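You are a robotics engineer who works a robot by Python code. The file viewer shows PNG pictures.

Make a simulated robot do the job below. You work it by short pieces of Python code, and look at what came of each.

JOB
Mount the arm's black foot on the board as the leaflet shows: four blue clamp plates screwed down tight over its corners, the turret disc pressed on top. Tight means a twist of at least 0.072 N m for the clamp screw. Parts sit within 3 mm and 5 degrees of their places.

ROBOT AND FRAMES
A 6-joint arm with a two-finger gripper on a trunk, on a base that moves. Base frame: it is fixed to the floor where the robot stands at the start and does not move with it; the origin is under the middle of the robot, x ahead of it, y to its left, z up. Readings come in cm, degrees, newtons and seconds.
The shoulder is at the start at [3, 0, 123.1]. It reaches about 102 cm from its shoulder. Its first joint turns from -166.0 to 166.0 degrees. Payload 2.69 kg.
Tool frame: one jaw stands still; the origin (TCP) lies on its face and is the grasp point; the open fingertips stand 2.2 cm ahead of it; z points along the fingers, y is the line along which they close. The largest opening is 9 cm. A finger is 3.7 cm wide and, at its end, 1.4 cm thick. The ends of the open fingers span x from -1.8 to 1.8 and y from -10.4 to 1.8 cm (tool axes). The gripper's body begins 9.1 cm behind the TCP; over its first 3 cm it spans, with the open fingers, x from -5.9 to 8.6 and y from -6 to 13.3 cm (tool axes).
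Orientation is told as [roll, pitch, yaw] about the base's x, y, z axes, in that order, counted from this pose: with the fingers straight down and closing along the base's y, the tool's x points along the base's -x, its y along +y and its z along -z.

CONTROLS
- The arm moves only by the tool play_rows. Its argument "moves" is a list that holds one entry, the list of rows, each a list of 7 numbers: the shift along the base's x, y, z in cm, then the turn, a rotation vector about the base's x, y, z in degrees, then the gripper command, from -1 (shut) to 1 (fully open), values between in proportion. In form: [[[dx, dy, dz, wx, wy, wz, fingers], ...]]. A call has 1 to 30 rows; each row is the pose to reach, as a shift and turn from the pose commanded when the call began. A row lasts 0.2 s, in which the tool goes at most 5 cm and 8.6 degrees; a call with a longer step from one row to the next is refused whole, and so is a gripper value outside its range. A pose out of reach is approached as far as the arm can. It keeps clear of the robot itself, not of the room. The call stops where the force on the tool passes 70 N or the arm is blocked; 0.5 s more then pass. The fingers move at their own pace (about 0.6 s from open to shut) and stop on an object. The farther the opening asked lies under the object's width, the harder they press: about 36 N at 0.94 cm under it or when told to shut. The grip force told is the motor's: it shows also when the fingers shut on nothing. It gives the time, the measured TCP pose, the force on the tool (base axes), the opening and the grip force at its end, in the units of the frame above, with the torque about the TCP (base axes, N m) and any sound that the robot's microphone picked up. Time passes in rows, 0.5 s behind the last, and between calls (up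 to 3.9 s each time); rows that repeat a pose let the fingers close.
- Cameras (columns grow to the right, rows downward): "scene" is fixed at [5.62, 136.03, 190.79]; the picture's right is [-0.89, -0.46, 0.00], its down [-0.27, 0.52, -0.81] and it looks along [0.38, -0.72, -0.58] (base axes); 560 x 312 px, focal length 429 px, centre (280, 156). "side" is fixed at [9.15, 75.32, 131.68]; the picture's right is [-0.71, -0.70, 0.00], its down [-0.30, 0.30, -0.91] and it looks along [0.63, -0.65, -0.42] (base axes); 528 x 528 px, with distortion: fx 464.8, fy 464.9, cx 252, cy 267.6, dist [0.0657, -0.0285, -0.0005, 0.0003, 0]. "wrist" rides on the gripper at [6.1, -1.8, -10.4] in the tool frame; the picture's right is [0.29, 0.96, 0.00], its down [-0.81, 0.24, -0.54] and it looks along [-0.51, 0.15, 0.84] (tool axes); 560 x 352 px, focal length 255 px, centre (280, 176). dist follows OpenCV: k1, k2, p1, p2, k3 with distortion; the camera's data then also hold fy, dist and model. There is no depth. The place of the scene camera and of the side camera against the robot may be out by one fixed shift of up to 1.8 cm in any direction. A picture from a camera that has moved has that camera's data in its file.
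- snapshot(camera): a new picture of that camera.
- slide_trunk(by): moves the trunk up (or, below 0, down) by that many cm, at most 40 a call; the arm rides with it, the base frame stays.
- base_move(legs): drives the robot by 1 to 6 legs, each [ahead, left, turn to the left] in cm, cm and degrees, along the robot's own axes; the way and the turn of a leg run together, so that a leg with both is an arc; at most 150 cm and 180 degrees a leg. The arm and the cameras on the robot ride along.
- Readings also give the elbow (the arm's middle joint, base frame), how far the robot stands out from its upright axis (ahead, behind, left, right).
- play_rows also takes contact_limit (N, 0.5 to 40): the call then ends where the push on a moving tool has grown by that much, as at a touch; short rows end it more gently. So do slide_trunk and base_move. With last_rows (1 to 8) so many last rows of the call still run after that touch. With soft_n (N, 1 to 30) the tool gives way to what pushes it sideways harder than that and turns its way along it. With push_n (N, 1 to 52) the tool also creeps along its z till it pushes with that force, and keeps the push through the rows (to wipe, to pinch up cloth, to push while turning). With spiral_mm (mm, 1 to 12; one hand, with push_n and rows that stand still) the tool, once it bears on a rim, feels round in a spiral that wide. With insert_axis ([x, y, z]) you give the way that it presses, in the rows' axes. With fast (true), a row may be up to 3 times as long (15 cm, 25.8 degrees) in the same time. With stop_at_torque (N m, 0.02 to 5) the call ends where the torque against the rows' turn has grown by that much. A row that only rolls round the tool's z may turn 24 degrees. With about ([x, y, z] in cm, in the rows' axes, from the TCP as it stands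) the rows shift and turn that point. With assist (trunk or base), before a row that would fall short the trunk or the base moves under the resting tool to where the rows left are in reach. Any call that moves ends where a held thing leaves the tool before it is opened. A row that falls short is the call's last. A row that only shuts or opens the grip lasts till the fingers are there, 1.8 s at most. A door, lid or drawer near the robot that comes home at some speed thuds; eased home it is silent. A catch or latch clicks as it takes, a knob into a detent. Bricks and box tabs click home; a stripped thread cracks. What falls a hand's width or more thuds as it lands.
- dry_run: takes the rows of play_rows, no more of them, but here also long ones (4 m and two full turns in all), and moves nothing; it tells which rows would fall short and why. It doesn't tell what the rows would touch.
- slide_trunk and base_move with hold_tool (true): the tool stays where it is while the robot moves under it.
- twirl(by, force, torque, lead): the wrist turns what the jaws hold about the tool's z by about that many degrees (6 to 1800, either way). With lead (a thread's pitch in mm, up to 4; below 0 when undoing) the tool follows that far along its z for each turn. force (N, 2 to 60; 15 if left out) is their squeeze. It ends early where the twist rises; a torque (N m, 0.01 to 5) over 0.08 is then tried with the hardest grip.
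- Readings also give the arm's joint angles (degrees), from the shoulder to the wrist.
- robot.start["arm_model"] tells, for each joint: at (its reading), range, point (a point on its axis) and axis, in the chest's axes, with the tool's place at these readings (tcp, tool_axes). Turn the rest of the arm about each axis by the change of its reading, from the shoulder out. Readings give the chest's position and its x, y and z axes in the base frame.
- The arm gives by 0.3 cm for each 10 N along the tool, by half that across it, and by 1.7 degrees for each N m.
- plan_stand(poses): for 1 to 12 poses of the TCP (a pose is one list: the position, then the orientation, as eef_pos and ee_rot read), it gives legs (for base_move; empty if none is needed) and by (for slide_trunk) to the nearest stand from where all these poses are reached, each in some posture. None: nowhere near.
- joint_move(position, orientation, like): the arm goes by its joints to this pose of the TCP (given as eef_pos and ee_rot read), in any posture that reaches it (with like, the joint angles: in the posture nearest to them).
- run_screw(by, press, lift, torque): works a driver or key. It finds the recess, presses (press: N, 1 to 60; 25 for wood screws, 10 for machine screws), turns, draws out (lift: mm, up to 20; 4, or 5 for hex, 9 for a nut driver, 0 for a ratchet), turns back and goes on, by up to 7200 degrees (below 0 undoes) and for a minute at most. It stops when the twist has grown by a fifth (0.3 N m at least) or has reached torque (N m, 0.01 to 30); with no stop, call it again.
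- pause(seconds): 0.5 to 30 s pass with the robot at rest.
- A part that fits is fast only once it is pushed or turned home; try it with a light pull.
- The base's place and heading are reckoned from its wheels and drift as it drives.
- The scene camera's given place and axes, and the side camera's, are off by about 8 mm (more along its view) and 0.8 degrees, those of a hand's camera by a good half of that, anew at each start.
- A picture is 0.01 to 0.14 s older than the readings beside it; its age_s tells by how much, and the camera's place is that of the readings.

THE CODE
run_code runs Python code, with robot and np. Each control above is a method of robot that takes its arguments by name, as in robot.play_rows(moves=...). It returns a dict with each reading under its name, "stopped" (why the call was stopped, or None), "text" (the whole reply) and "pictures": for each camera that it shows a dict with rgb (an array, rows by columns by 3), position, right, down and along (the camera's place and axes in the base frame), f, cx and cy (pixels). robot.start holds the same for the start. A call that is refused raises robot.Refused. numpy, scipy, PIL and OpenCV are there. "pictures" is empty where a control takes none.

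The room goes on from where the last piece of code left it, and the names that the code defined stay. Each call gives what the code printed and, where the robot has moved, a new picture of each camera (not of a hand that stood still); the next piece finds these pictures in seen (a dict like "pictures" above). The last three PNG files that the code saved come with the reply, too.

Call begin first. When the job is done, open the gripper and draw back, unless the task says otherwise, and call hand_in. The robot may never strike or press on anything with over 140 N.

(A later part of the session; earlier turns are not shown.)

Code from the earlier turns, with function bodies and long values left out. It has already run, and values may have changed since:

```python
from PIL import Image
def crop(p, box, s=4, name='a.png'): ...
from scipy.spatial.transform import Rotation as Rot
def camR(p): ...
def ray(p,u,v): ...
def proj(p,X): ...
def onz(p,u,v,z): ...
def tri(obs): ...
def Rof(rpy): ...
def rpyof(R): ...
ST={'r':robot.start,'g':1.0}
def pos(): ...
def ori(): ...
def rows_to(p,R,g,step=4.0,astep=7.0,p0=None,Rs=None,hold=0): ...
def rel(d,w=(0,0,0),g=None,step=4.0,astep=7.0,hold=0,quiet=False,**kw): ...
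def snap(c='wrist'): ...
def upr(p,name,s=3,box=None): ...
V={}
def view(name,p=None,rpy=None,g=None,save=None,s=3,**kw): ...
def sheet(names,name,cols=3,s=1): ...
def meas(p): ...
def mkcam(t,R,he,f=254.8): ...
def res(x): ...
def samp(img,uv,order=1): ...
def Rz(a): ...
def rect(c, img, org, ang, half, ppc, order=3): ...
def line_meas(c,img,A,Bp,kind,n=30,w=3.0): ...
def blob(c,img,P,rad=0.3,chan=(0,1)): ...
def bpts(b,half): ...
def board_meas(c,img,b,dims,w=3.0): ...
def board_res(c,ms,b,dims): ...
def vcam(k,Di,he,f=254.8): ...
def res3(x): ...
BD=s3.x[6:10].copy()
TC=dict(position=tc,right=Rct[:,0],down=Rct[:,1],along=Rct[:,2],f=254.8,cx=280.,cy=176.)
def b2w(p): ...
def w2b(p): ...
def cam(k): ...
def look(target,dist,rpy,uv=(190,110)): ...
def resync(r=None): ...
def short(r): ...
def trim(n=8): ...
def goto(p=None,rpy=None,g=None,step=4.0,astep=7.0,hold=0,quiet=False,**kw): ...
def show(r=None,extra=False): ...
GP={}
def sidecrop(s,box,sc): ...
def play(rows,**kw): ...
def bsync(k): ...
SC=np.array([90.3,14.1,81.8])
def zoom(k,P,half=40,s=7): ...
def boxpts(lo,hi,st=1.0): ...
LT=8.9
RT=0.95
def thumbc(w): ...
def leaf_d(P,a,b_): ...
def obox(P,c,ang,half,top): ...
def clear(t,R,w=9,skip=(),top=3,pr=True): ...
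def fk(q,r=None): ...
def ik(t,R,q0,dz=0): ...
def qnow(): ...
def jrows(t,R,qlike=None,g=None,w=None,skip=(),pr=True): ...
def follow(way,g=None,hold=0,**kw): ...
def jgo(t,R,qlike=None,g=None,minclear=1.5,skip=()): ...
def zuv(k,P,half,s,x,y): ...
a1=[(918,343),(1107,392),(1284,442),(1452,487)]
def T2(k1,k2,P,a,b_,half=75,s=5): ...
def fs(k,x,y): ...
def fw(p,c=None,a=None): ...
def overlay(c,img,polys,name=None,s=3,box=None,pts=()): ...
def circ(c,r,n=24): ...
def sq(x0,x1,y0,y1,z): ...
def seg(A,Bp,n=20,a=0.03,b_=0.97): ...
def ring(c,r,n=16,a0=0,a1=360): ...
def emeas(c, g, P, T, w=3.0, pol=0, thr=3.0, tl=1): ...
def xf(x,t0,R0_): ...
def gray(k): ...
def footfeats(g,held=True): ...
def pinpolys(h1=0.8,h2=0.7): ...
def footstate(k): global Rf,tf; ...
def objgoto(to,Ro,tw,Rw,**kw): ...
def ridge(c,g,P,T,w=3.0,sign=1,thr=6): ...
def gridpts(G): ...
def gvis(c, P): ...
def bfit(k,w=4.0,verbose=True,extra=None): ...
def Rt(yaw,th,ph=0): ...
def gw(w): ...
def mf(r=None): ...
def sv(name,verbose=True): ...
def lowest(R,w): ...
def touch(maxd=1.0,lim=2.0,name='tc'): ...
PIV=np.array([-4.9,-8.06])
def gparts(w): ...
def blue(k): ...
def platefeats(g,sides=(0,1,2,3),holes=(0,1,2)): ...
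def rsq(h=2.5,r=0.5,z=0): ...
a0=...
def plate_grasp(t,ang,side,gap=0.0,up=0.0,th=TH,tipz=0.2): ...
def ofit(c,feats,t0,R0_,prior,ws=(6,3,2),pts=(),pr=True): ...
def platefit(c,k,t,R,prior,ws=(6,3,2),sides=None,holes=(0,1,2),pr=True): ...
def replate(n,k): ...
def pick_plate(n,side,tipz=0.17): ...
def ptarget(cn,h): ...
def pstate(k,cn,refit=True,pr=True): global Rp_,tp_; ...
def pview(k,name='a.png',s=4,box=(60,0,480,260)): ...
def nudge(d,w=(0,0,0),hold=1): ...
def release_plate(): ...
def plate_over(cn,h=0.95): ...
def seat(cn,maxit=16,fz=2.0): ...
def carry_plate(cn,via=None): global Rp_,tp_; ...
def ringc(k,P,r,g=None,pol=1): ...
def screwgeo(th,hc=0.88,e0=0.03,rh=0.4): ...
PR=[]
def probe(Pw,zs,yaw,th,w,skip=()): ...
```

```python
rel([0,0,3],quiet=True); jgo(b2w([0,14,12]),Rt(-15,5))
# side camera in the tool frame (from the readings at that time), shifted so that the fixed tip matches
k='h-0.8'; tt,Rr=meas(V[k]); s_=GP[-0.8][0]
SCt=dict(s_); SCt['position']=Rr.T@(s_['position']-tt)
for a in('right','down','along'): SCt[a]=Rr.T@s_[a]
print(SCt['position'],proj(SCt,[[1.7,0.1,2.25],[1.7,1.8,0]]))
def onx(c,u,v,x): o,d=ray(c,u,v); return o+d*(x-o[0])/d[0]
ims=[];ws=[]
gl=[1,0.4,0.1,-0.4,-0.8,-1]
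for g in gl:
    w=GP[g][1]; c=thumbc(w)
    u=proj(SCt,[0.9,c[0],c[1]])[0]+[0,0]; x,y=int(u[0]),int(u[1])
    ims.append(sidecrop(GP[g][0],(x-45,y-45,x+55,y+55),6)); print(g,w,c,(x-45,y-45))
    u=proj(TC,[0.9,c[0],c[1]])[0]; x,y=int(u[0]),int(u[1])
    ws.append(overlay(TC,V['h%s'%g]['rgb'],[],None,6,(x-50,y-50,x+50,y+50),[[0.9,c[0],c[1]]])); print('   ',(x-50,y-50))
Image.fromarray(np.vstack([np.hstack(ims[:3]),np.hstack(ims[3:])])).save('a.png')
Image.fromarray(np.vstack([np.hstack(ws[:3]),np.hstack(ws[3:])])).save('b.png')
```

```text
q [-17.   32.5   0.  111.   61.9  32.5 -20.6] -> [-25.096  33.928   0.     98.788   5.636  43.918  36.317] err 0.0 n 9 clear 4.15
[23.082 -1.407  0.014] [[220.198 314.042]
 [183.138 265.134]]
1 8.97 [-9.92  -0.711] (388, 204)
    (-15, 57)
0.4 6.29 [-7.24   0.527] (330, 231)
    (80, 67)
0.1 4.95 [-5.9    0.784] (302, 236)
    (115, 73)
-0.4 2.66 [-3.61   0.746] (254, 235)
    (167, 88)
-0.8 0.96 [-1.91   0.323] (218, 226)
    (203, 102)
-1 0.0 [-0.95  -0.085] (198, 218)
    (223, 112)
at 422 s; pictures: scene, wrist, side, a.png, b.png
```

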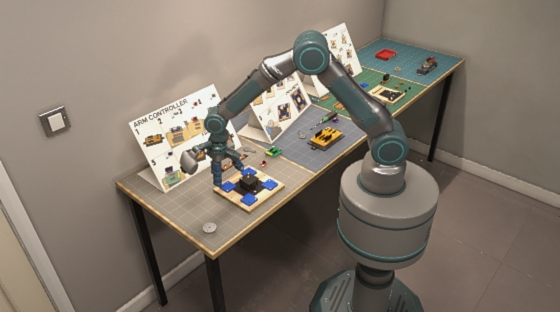

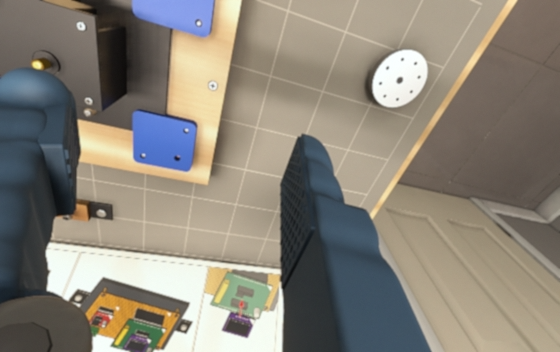

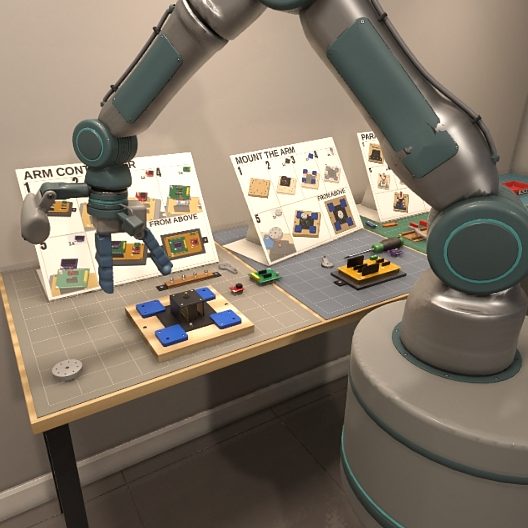

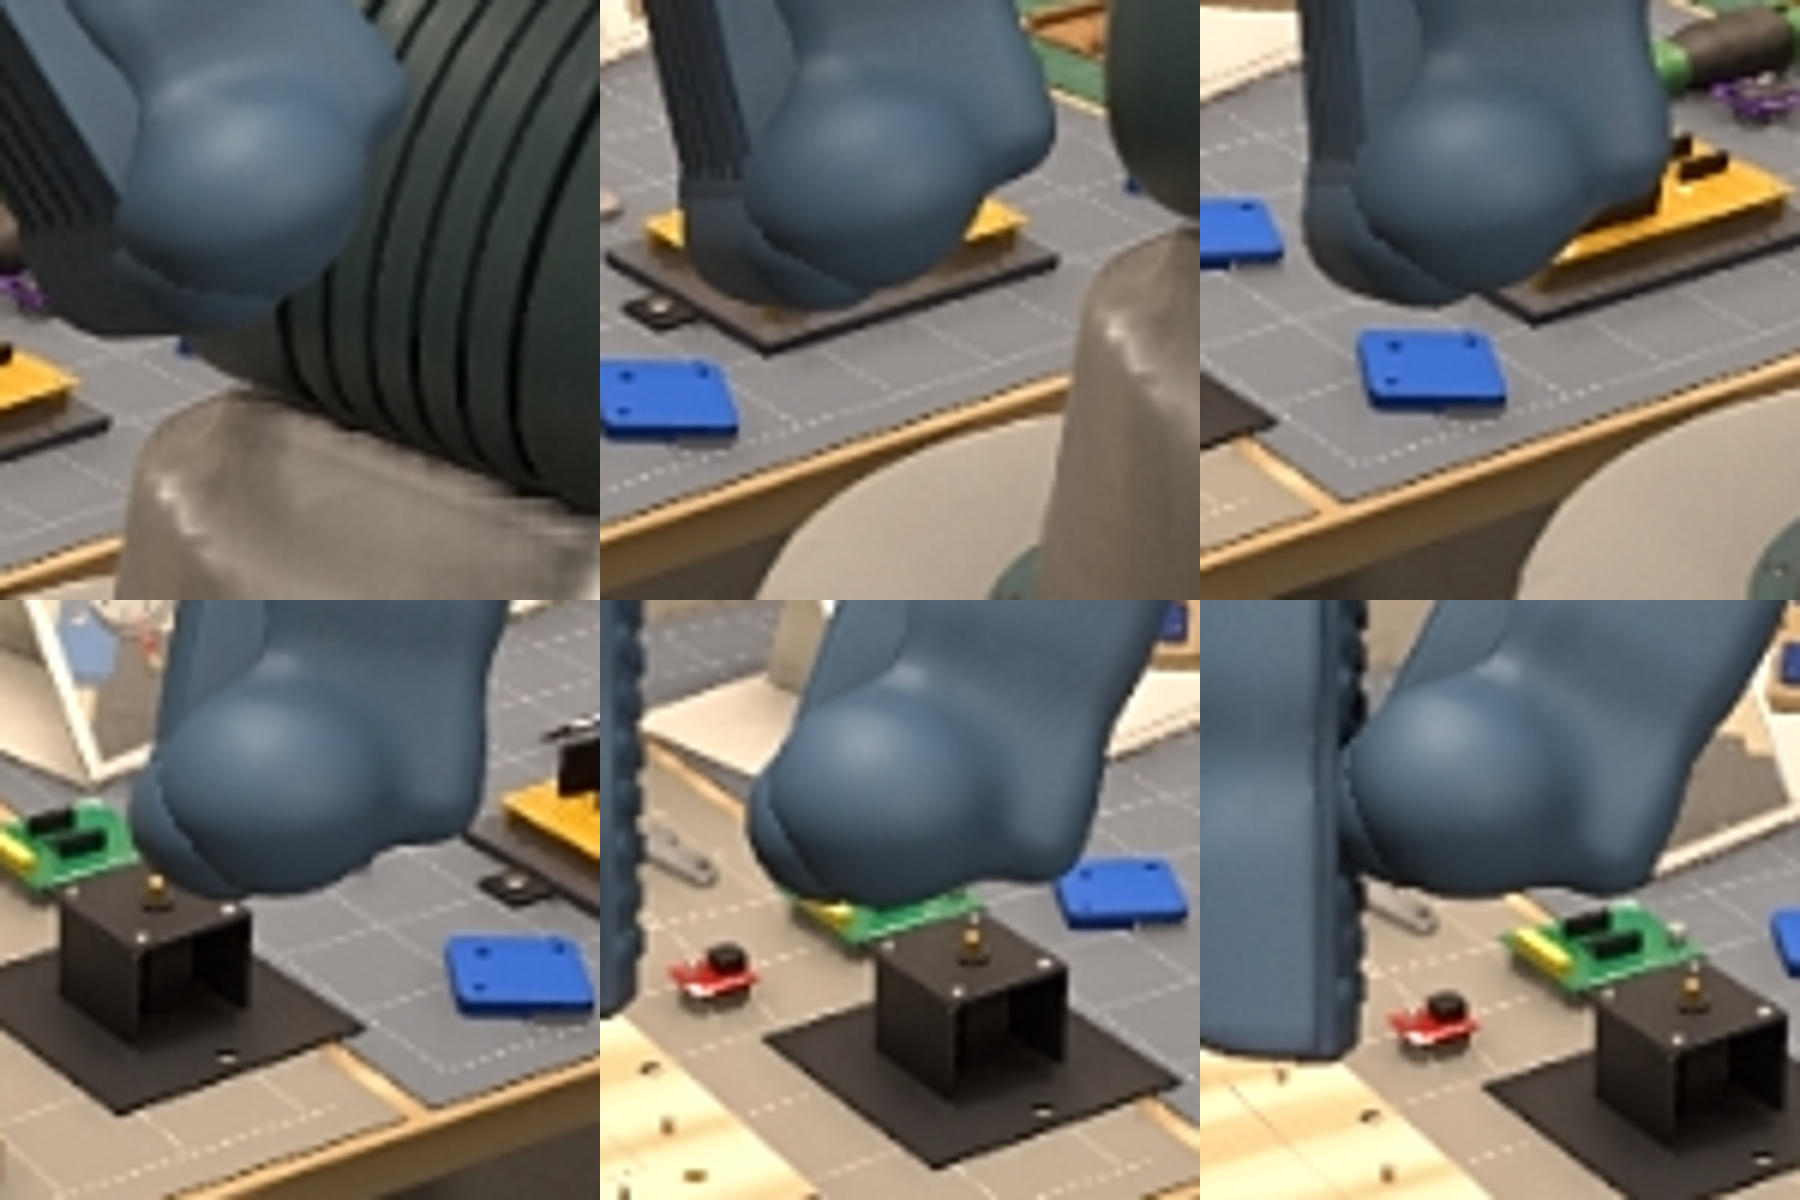

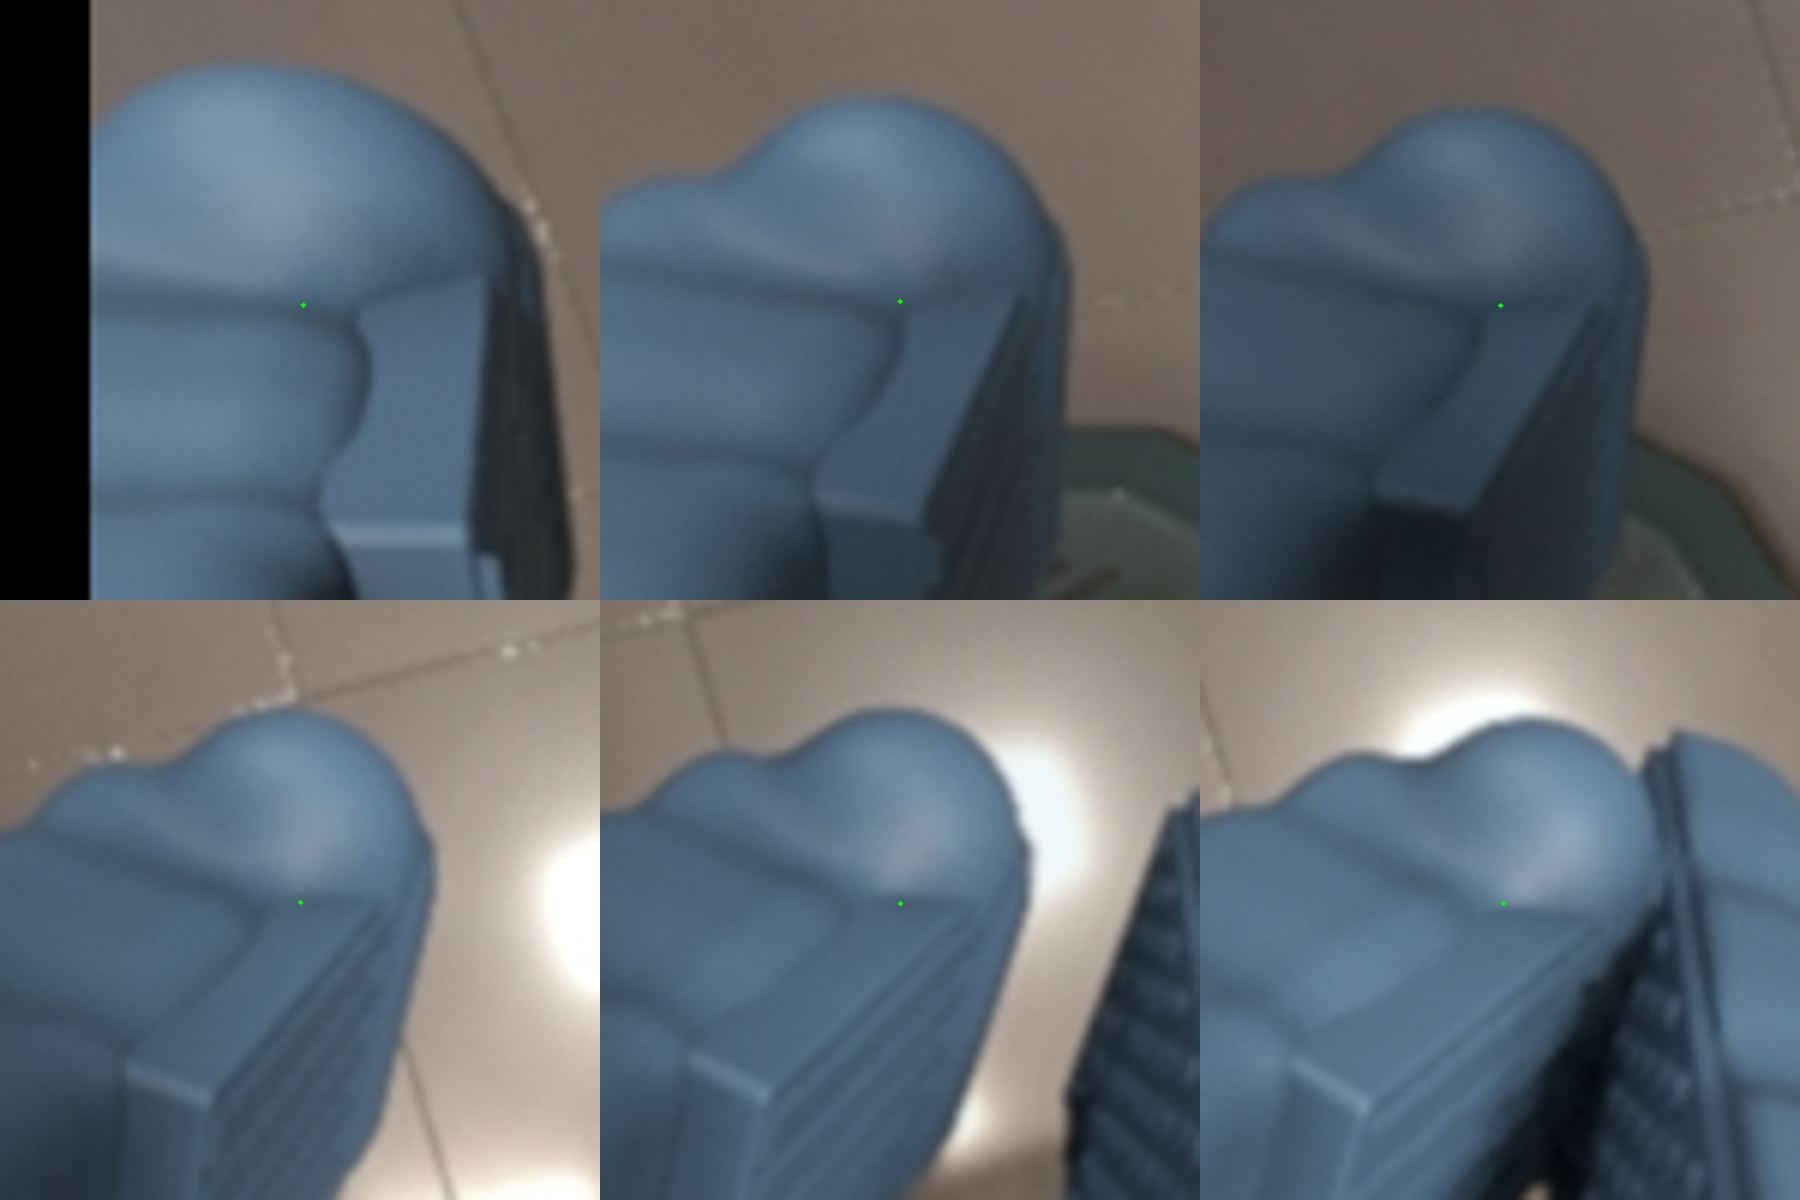

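```python
PIV=np.array([-4.85,-8.13]); LT=9.25; RT=0.7
def bigc(w):
    c=thumbc(w); e=(c-PIV)/LT; n=np.array([e[1],-e[0]]); return c-0.385*n-0.285*e
def gparts(w):
    c=thumbc(w); b_=bigc(w); e=(c-PIV)/LT; n=np.array([e[1],-e[0]])
    th=np.array([[x,*(PIV+e*s_+n*o)] for x in(-1.8,0,1.8) for s_ in np.linspace(0,LT-0.8,9) for o in(-1.9,0,0.3)])
    def cap(c,r,hl): return np.array([[sx*(hl+r*np.sin(p)),c[0]+r*np.cos(p)*np.cos(a),c[1]+r*np.cos(p)*np.sin(a)] for sx in(-1,1) for p in np.radians([0,30,60,90]) for a in np.radians(np.arange(0,360,10))])
    return dict(fix=np.vstack([boxpts([-1.8,0,-9],[1.8,1.8,1.4],0.9),boxpts([-1.8,0.03,1.4],[1.8,0.8,2.25],0.9)]),thumb=np.vstack([th,cap(c,0.7,1.0),cap(b_,0.93,0.9)]),
      body=boxpts([-5.9,-6.3,-15],[4.5,3.5,-9.1],1.5),wcam=boxpts([4,-4.5,-14.5],[8.6,1,-9.1],1.5),cam2=boxpts([-5.9,6,-19],[5.9,13.5,-9.1],1.5),wrist=boxpts([-5.5,-5.5,-29],[5.5,5.5,-15],2))
print('check 36deg',bigc(0.61)@[-0.588,0.809]+0.93,' 12deg',bigc(4.96)@[-0.212,0.977]+0.93,thumbc(4.96)@[-0.212,0.977]+0.7)
def sg(th,hc=0.9,e0=0.0,rh=0.4,hw=1.15):
    a=np.radians(th); dn=np.array([-np.sin(a),np.cos(a)]); hz=np.array([-np.cos(a),-np.sin(a)])
    A=np.array([0.03,2.25-(hc-e0)/np.cos(a)]); Hc=A+rh*hz; side=A+2*rh*hz+np.linspace(0,0.24,9)[:,None]*dn
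    def strip_cl(w):
        o=[]
        for c,r in((thumbc(w),0.7),(bigc(w),0.93)):
            h=hc-(c-Hc)@dn; x=(c-Hc)@hz; o.append(np.hypot(max(x-hw,0),max(h,0))-r)
        return round(min(o),2)
    for w in np.arange(1.5,0,-0.005):
        c=thumbc(w); dd=np.linalg.norm(side-c,axis=1)
        if dd.min()<RT:
            Bp=side[dd.argmin()]; return dict(w=round(float(w),3),Hc=Hc,beta=round(float(np.degrees(np.arcsin((Bp-c)@dn/RT))),1),cl=[float(strip_cl(x)) for x in(w,0.7,0.9,1.2,1.6)],tablecl=round(float(hc+0.92-((bigc(1.2)-Hc)@dn+0.93)),2))
for th in [28,30,31,32,33,34,36]: print(th,sg(th))
for dz in [0,-10,-15]:
    print(dz)
    for nm,p,yaw,q0 in [('s1',[91,18,83],-105,[-10,35,0,110,-40,20,140]),('s4',[89,10,83],-105,[-10,35,0,110,-40,20,140]),('FR',b2w([7,-7,2.5]),-15,[0,35,0,110,60,30,-30]),('NR',b2w([-7,-7,2.5]),-15,[0,35,0,110,60,30,-30]),('NL',b2w([-7,7,2.5]),-105,[-10,35,0,110,-40,20,140]),('FL',b2w([7,7,2.5]),75,[-10,55,0,70,10,80,-70]),('FL',b2w([7,7,2.5]),-105,[-10,35,0,110,-40,20,140])]:
        print('  ',nm,yaw,ik(p,Rt(yaw,32),q0,dz)[0].round(0))
```

```text
check 36deg 2.216137192116742  12deg 2.955146299884656 2.9594441479829996
28 {'w': 0.465, 'Hc': array([-0.323,  1.043]), 'beta': 17.7, 'cl': [0.13, 0.04, 0.02, -0.02, 0.06], 'tablecl': 0.42}
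30 {'w': 0.505, 'Hc': array([-0.316,  1.011]), 'beta': 9.0, 'cl': [0.03, -0.04, -0.06, -0.11, 0.0], 'tablecl': 0.32}
31 {'w': 0.52, 'Hc': array([-0.313,  0.994]), 'beta': 5.0, 'cl': [-0.02, -0.08, -0.1, -0.15, -0.02], 'tablecl': 0.27}
32 {'w': 0.535, 'Hc': array([-0.309,  0.977]), 'beta': 1.0, 'cl': [-0.07, -0.12, -0.14, -0.19, -0.05], 'tablecl': 0.22}
33 {'w': 0.545, 'Hc': array([-0.305,  0.959]), 'beta': -0.3, 'cl': [-0.12, -0.17, -0.18, -0.23, -0.07], 'tablecl': 0.17}
34 {'w': 0.56, 'Hc': array([-0.302,  0.941]), 'beta': 0.5, 'cl': [-0.17, -0.21, -0.22, -0.27, -0.09], 'tablecl': 0.12}
36 {'w': 0.595, 'Hc': array([-0.294,  0.902]), 'beta': -0.8, 'cl': [-0.27, -0.3, -0.29, -0.35, -0.14], 'tablecl': 0.01}
0
   s1 -105 [  -8.   45.    0.  108. -106.   12.  216.]
   s4 -105 [  1.  43.   0. 113.  44. -11.  58.]
   FR -15 [ 10.  42.   0. 111.  58.  39. -45.]
   NR -15 [  8.  34.   0. 136.  81.  32. -70.]
   NL -105 [ -38.   35.    0.  131. -104.   26.  244.]
   FL 75 [-11.  63.   0.  64.  14.  83. -69.]
   FL -105 [-25.  41.   0. 114. -93.  20. 218.]
-10
   s1 -105 [ -8.  34.   0. 109. -59.  14. 168.]
   s4 -105 [  1.  32.   0. 113. -64.   8. 166.]
   FR -15 [ 10.  31.   0. 111.  48.  46. -31.]
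   NR -15 [  8.  18.   0. 136.  59.  38. -44.]
   NL -105 [-38.  21.   0. 131. -74.  26. 211.]
   FL 75 [-11.  55.   0.  64.  14.  91. -67.]
   FL -105 [-25.  30.   0. 114. -62.  22. 186.]
-15
   s1 -105 [ -8.  29.   0. 107. -42.  18. 151.]
   s4 -105 [  1.  26.   0. 112. -37.  12. 138.]
   FR -15 [ 10.  26.   0. 110.  44.  50. -25.]
   NR -15 [  8.  11.   0. 134.  51.  43. -33.]
   NL -105 [-38.  14.   0. 129. -60.  29. 195.]
   FL 75 [-11.  52.   0.  62.  14.  95. -66.]
   FL -105 [-25.  25.   0. 112. -50.  26. 173.]
at 422 s; pictures: none, as the robot has not moved
```

```python
jgo([82,20,96],[0,0,-15],g=1)
r=robot.slide_trunk(by=-15,hold_tool=True); resync(r); show(); print(r['trunk travel left (down, up)'],qnow())
t=look(SC,17,[0,0,-15],(190,100)); jgo(t,[0,0,-15]); sv('s5')
SCR=[np.array(x) for x in [[91.5,18.3,82.05],[90.75,15.4,82.05],[90.0,12.5,82.05],[89.2,9.6,82.05]]]
TS=30; YS=BD[3]-90
def screw_pose(H,up=0,gap=0,dx=0.0,th=None,yaw=None):
    # H: centre of the head's top; the rim that the jaws meet is taken 0.05 lower
    th=TS if th is None else th; R=Rt(YS if yaw is None else yaw,th); Hc=sg(th)['Hc']; u=R@[0,1,0]; u[2]=0; u/=np.linalg.norm(u)
    return H+[0,0,-0.05+up]+gap*u-R@[dx,Hc[0],Hc[1]],R
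jgo([84,17,92],[0,0,-60]); 
t,R=screw_pose(SCR[0],3.0); clear(*screw_pose(SCR[0]),w=0.85,top=6)
jgo(t+[-2,0,2],R); jgo(t,R); sv('s6'); print(qnow())
Image.fromarray(np.hstack([zoom('s5',SC,100,4),zoom('s6',SC,100,4)])).save('a.png')
```

```text
q [-25.2  33.9   0.   99.    5.4  43.3  36.7] -> [ -6.471  30.19    0.    101.771   0.166  47.372  21.693] err 0.0 n 6 clear 6.06
t 426.9 pos [82.07, 19.73, 95.88] rot [0.3, -0.2, -15.0] F [-0.9, 0.2, -0.3] T [0.01, 0.0, -0.03] w 8.96 gf 0.0 stop None
[-1.0, 53.0] [-6.3 21.1  0.  91.5  0.1 66.9 21.4]
q [-6.3 21.1  0.  91.5  0.1 66.9 21.4] -> [-5.602 39.602  0.    74.143 -0.122 66.05  20.791] err 0.0 n 4 clear 4.13
bfit s5 [-0.065 -0.063  0.059 -0.093  0.108  0.014] n 0 78 mad 0.05 true-cmd [-0.334 -0.018 -0.169] [ 0.181  0.001 -0.028]
q [-5.5 39.1  0.  75.1  0.2 65.4 20.6] -> [-3.356 25.243  0.    91.104  0.018 63.271 63.503] err 0.0 n 7 clear 4.73
clear [(0.0, 'fix', 'strip'), (-0.0, 'thumb', 'strip'), (0.59, 'thumb', 'table'), (0.93, 'fix', 'table'), (1.85, 'thumb', 'board'), (2.16, 'thumb', 'pFR')]
q [-3.4 25.8  0.  90.  -0.2 64.2 63.8] -> [ -8.885  23.194   0.    106.434 -28.987  25.464 137.837] err 0.0 n 11 clear -0.25
Traceback (most recent call last):
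  File "code60", line 13, in <module>
    jgo(t+[-2,0,2],R); jgo(t,R); sv('s6'); print(qnow())
    ~~~^^^^^^^^^^^^^^
  File "code25", line 25, in jgo
    assert cl>minclear and e<0.05
           ^^^^^^^^^^^^^^^^^^^^^^
AssertionError
at 430 s; pictures: scene, wrist, side
```

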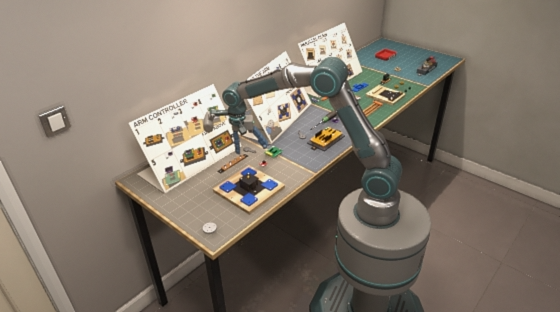

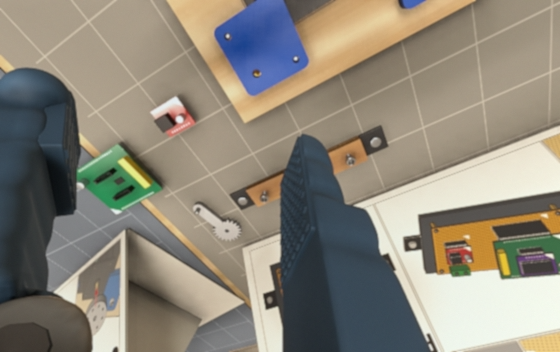

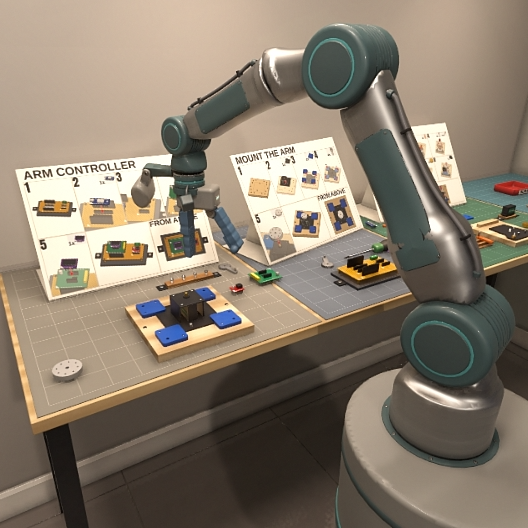

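```python
rel([0,0,0],g=gw(2.0),hold=2,quiet=True)
t,R=screw_pose(SCR[0],2.5)
jgo(t+[-2,0,2],R); jgo(t,R); sv('s6'); print(qnow())
Image.fromarray(np.hstack([zoom('s5',SC,100,4),zoom('s6',SC,100,4)])).save('a.png')
```

```text
q [-3.4 25.7  0.  90.1 -0.1 64.1 63.7] -> [ -8.885  23.501   0.    106.81  -29.611  24.728 138.553] err 0.0 n 11 clear 3.1
q [ -9.   23.6   0.  106.9 -30.   24.7 139. ] -> [ -8.66   27.498   0.    104.053 -30.918  23.663 139.762] err 0.0 n 2 clear 1.78
bfit s6 [-0.104 -0.084  0.093 -0.083  0.102  0.024] n 0 30 mad 0.06 true-cmd [0.037 0.068 0.176] [-0.293  0.3   -0.081]
[ -8.6  27.3   0.  104.1 -30.6  23.9 139.3]
at 435 s; pictures: scene, wrist, side, a.png
```

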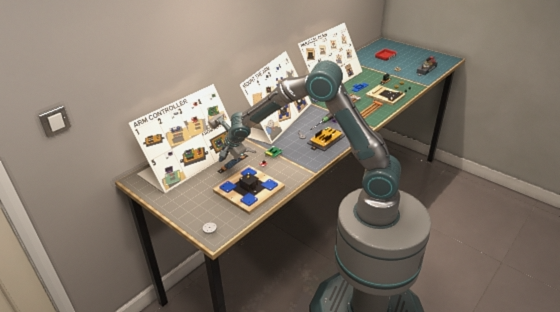

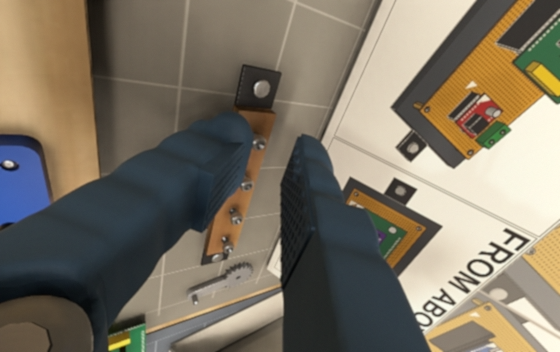

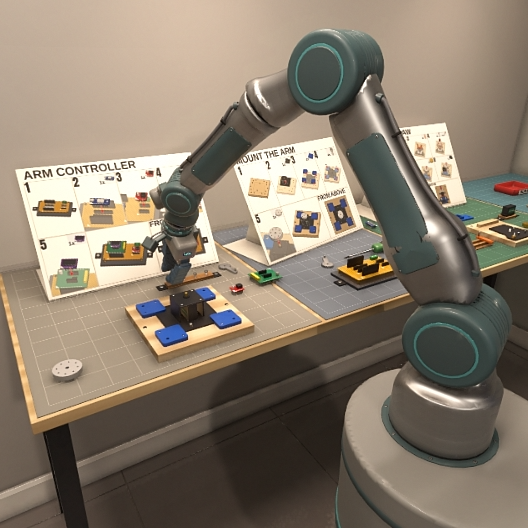

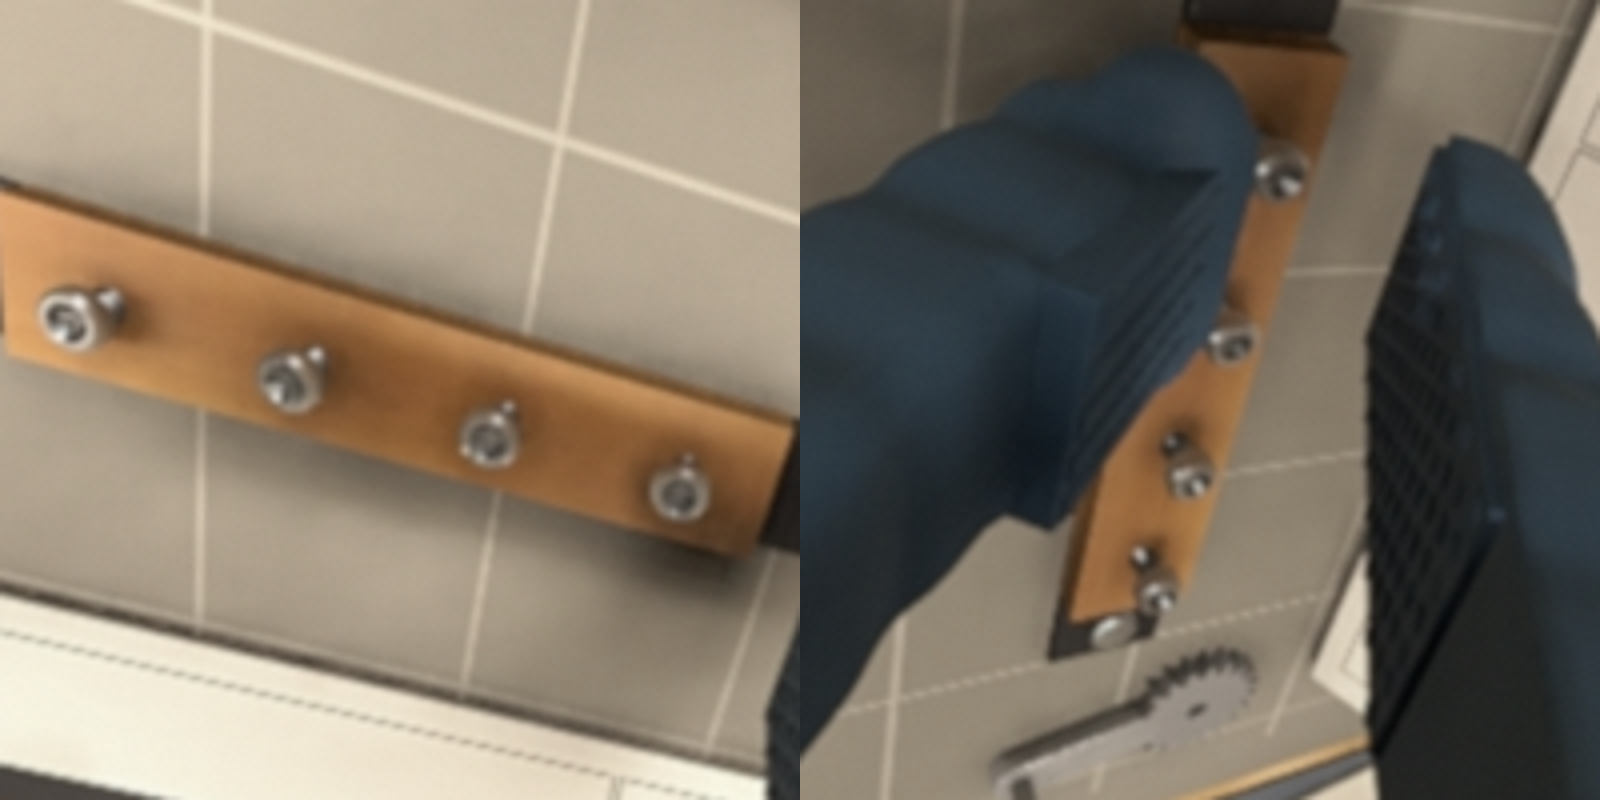

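```python
a5=[(67,323),(285,387),(487,442),(679,496)]; a6=[(1159,599),(1192,482),(1234,348),(1284,181)]
def zz(k,x,y): return (cam(k),*zuv(k,SC,100,4,x,y))
for i in range(4):
    X,e=tri([zz('s5',*a5[i]),zz('s6',a6[i][0]-800,a6[i][1]),zz('s0',*a0[i]),zz('s1',a1[i][0]-800,a1[i][1])]); SCR[3-i]=X; print(X,w2b(X),e)
for o in [[zz('s5',752,557),zz('s6',548,57),zz('s1',732,487)],[zz('s5',8,357),zz('s6',388,592)],[zz('s5',792,428),zz('s6',397,42),zz('s1',757,432)]]:
    X,e=tri(o); print('corner',w2b(X),e)
def screwpolys(H,rh=0.4,hh=0.3,L=0.65): return [circ(H-[0,0,0.05],rh),circ(H-[0,0,hh],rh),circ(H-[0,0,hh+L],0.2),circ(H,0.03)]
def ov(k,P,polys,half,s):
    u=proj(cam(k),P)[0]; x,y=int(u[0]),int(u[1]); return overlay(cam(k),V[k]['rgb'],polys,None,s,(x-half,y-half,x+half,y+half))
Image.fromarray(np.vstack([np.hstack([ov(k,SCR[i],screwpolys(SCR[i]) if o else [],22,10) for k,i in [('s5',0),('s5',3),('s1',0),('s1',3)]]) for o in(0,1)])).save('a.png')
```

```text
Traceback (most recent call last):
  File "code62", line 5, in <module>
    X,e=tri([zz('s5',*a5[i]),zz('s6',a6[i][0]-800,a6[i][1]),zz('s0',*a0[i]),zz('s1',a1[i][0]-800,a1[i][1])]); SCR[3-i]=X; print(X,w2b(X),e)
                                                                     ~~^^^
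TypeError: 'float' object is not subscriptable
at 435 s; pictures: none, as the robot has not moved
```

```python
h0=[(57,322),(285,388),(498,443),(700,497)]; h1=[(918,343),(1107,392),(1284,442),(1452,487)]
for i in range(4):
    X,e=tri([zz('s5',*a5[i]),zz('s6',a6[i][0]-800,a6[i][1]),zz('s0',*h0[i]),zz('s1',h1[i][0]-800,h1[i][1])]); SCR[3-i]=X; print(X,w2b(X),e)
for o in [[zz('s5',752,557),zz('s6',548,57),zz('s1',732,487)],[zz('s5',8,357),zz('s6',388,592)],[zz('s5',792,428),zz('s6',397,42),zz('s1',757,432)]]:
    X,e=tri(o); print('corner',w2b(X),e)
def screwpolys(H,rh=0.4,hh=0.3,L=0.65): return [circ(H-[0,0,0.05],rh),circ(H-[0,0,hh],rh),circ(H-[0,0,hh+L],0.2),circ(H,0.03)]
def ov(k,P,polys,half,s):
    u=proj(cam(k),P)[0]; x,y=int(u[0]),int(u[1]); return overlay(cam(k),V[k]['rgb'],polys,None,s,(x-half,y-half,x+half,y+half))
Image.fromarray(np.vstack([np.hstack([ov(k,SCR[i],screwpolys(SCR[i]) if o else [],22,10) for k,i in [('s5',0),('s5',3),('s1',0),('s1',3)]]) for o in(0,1)])).save('a.png')
```

```text
[89.188  9.661 82.111] [ 17.424 -12.441   0.158] [0.064 0.029 0.05  0.021]
[90.015 12.529 82.057] [17.476 -9.457  0.105] [0.063 0.059 0.04  0.032]
[90.753 15.443 82.128] [17.429 -6.452  0.175] [0.064 0.037 0.047 0.05 ]
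[91.533 18.34  82.125] [17.428 -3.451  0.172] [0.064 0.048 0.066 0.045]
corner [18.557 -1.958 -0.795] [0.037 0.016 0.05 ]
corner [ 18.776 -14.06   -1.   ] [0.012 0.012]
corner [16.203 -1.98  -0.835] [0.048 0.016 0.055]
at 435 s; pictures: a.png
```

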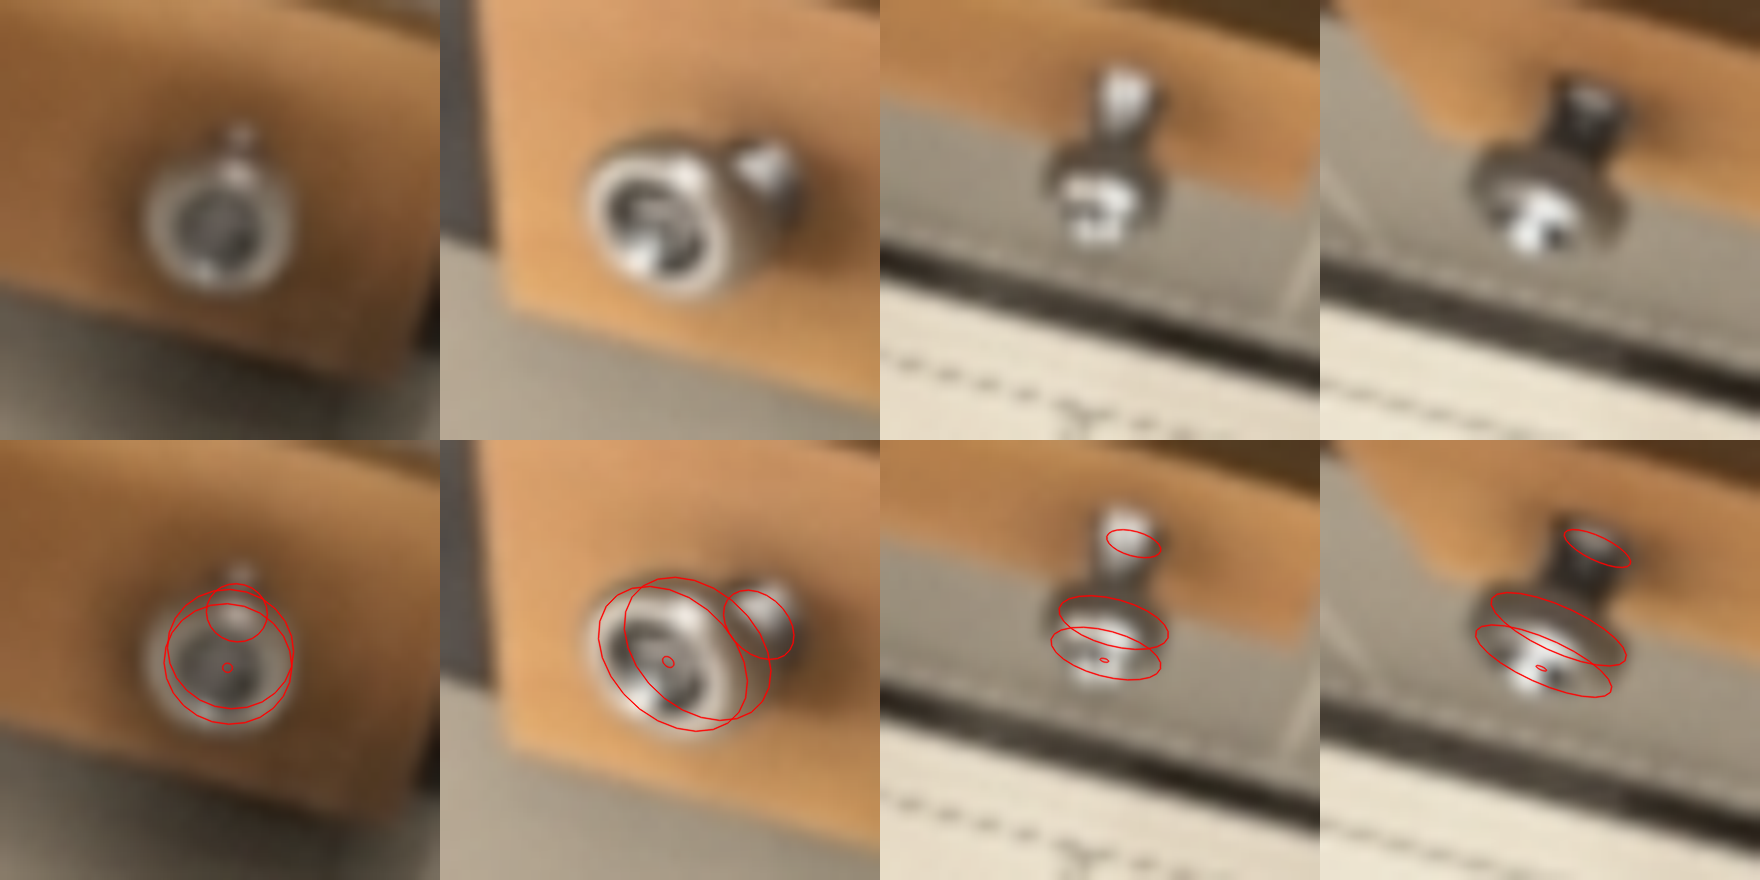

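```python
for hc in [0.82,0.9,0.97]:
  for th in [26,28,30,32]: print(hc,th,sg(th,hc,0.0,0.47,1.18))
# closer views from the leaning side, thumb a little open
goto(*screw_pose(SCR[0],2.5,gap=1.2),g=gw(3.0),hold=2,quiet=True); sv('s7')
overlay(cam('s7'),V['s7']['rgb'],[p for H in SCR for p in screwpolys(H,0.47,0.37,0.6)]+[b2w(sq(16.25,18.61,-13.95,-1.97,-0.81))],'a.png',5,(130,30,370,290));
```

```text
0.82 26 {'w': 0.58, 'Hc': array([-0.392,  1.132]), 'beta': 22.3, 'cl': [0.13, 0.09, 0.05, 0.02, 0.07], 'tablecl': 0.53}
0.82 28 {'w': 0.63, 'Hc': array([-0.385,  1.101]), 'beta': 12.7, 'cl': [0.03, 0.01, -0.02, -0.06, 0.01], 'tablecl': 0.42}
0.82 30 {'w': 0.66, 'Hc': array([-0.377,  1.068]), 'beta': 4.6, 'cl': [-0.06, -0.07, -0.1, -0.14, -0.05], 'tablecl': 0.32}
0.82 32 {'w': 0.675, 'Hc': array([-0.369,  1.034]), 'beta': -0.1, 'cl': [-0.15, -0.16, -0.18, -0.22, -0.1], 'tablecl': 0.22}
0.9 26 {'w': 0.7, 'Hc': array([-0.392,  1.043]), 'beta': 7.3, 'cl': [0.07, 0.07, 0.03, -0.0, 0.03], 'tablecl': 0.53}
0.9 28 {'w': 0.715, 'Hc': array([-0.385,  1.01 ]), 'beta': 0.3, 'cl': [-0.02, -0.01, -0.05, -0.08, -0.03], 'tablecl': 0.42}
0.9 30 {'w': 0.73, 'Hc': array([-0.377,  0.976]), 'beta': 0.5, 'cl': [-0.11, -0.1, -0.13, -0.17, -0.09], 'tablecl': 0.32}
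0.9 32 {'w': 0.755, 'Hc': array([-0.369,  0.94 ]), 'beta': -0.1, 'cl': [-0.2, -0.18, -0.22, -0.26, -0.15], 'tablecl': 0.22}
0.97 26 {'w': 0.755, 'Hc': array([-0.392,  0.965]), 'beta': 0.4, 'cl': [0.04, 0.06, 0.01, -0.02, -0.0], 'tablecl': 0.53}
0.97 28 {'w': 0.77, 'Hc': array([-0.385,  0.931]), 'beta': 0.7, 'cl': [-0.05, -0.03, -0.08, -0.1, -0.07], 'tablecl': 0.42}
0.97 30 {'w': 0.79, 'Hc': array([-0.377,  0.895]), 'beta': 0.5, 'cl': [-0.14, -0.12, -0.16, -0.19, -0.13], 'tablecl': 0.32}
0.97 32 {'w': 0.82, 'Hc': array([-0.369,  0.857]), 'beta': -5.5, 'cl': [-0.24, -0.21, -0.25, -0.28, -0.19], 'tablecl': 0.22}
bfit s7 [-0.079 -0.086  0.006 -0.086  0.028  0.017] n 0 28 mad 0.11 true-cmd [ 0.022  0.048 -0.051] [ 0.159 -0.237 -0.04 ]
at 435 s; pictures: scene, wrist, side, a.png
```

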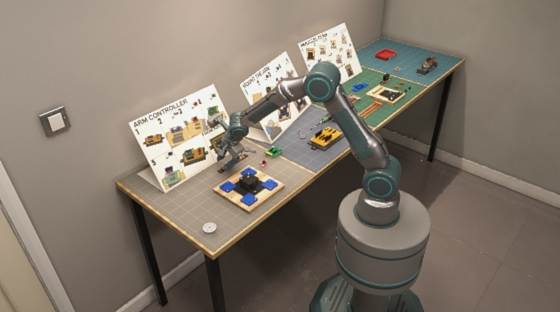

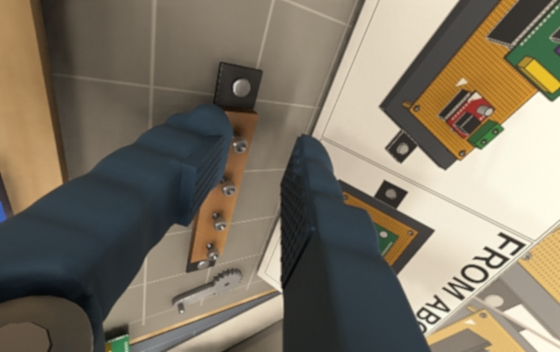

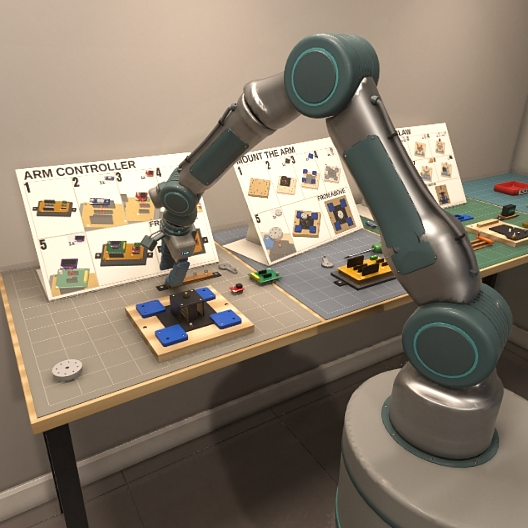

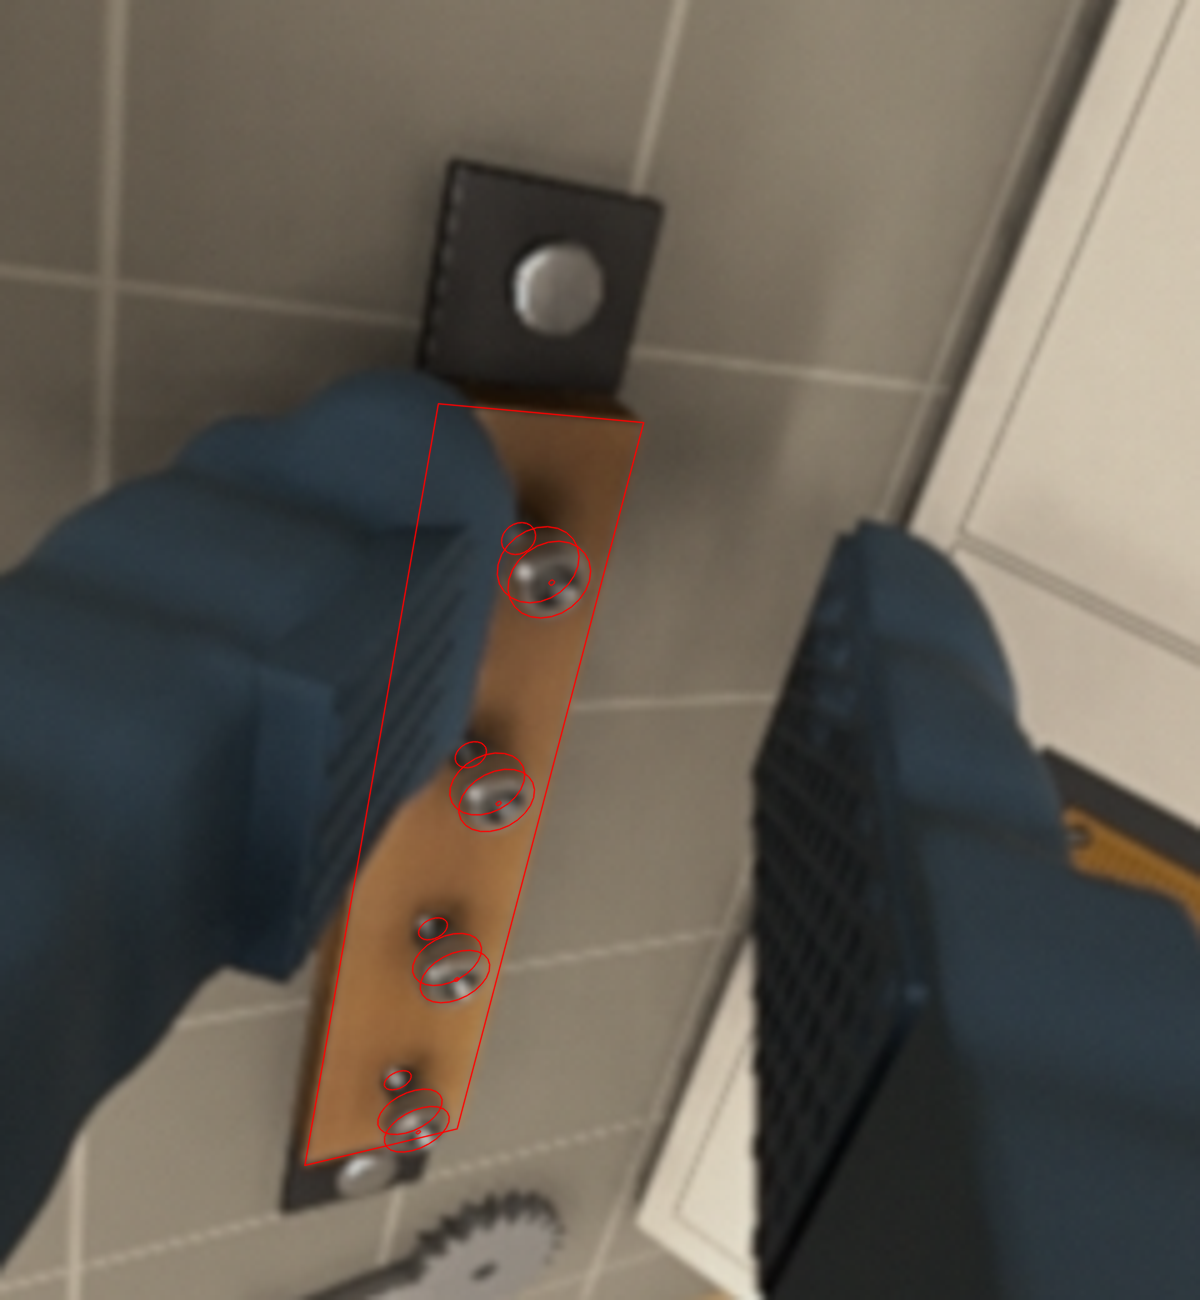

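```python
for i in range(4): SCR[i]=b2w([17.41,-3.44-3*i,0.12])
TS=27; RH=0.45
def screw_pose(H,up=0,gap=0,dx=0.3,th=None,yaw=None):
    th=TS if th is None else th; R=Rt(YS if yaw is None else yaw,th); Hc=sg(th,0.87,0,RH,1.18)['Hc']; u=R@[0,1,0]; u[2]=0; u/=np.linalg.norm(u)
    return H+[0,0,-0.06+up]+gap*u-R@[dx,Hc[0],Hc[1]],R
print(sg(TS,0.87,0,RH,1.18))
def soff(k,H):
    t,R=screw_pose(H); e=(V[k]['t']-t)@Rz(BD[3]); a=Rot.from_matrix(V[k]['Rt']@R.T).as_rotvec(degrees=True)@Rz(BD[3]); return e,a
def servo(t,tol=0.04,n=5,name='sx',axes=(1,1,1),gain=0.7):
    for i in range(n):
        e=(ST['cp']-t)*axes
        if abs(e[:2]).max()<tol and abs(e[2])<2*tol: break
        nudge(-gain*e); sv(name,False)
    return ST['cp']-t
goto(*screw_pose(SCR[0],1.6,0.05),g=gw(1.1),step=0.5,hold=2,quiet=True); sv('sx'); print(soff('sx',SCR[0]))
goto(*screw_pose(SCR[0],0.45,0.05),step=0.2,hold=1,contact_limit=2); sv('sx'); print(soff('sx',SCR[0]))
servo(screw_pose(SCR[0],0.45,0.05)[0]); print(soff('sx',SCR[0]))
def sview(k,H,name='a.png'):
    Image.fromarray(np.hstack([overlay(cam(k),V[k]['rgb'],pp,None,7,(215,90,335,220)) for pp in ([],screwpolys(H,RH,0.35,0.58))])).save(name)
sview('sx',SCR[0])
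```

```text
{'w': 0.605, 'Hc': array([-0.371,  1.069]), 'beta': 13.2, 'cl': [0.08, 0.05, 0.01, -0.02, 0.03], 'tablecl': 0.48}
bfit sx [-0.11  -0.056 -0.03  -0.056 -0.     0.05 ] n 0 26 mad 0.08 true-cmd [ 0.163 -0.046 -0.06 ] [ 0.127  0.197 -0.049]
(array([ 0.22 , -0.001,  1.54 ]), array([ 0.072,  0.223, -0.049]))
t 438.3 pos [91.45, 18.09, 83.6] rot [26.7, 0.2, -105.2] F [-0.4, -0.4, -0.4] T [-0.01, 0.01, 0.0] w 1.09 gf 0.0 stop None
bfit sx [-0.061 -0.11   0.005 -0.099 -0.006  0.029] n 0 25 mad 0.09 true-cmd [-0.022 -0.066  0.002] [ 0.123  0.198 -0.052]
(array([ 0.046, -0.069,  0.452]), array([ 0.068,  0.223, -0.052]))
(array([0.07 , 0.033, 0.465]), array([ 0.088,  0.201, -0.056]))
at 440 s; pictures: scene, wrist, side, a.png
```

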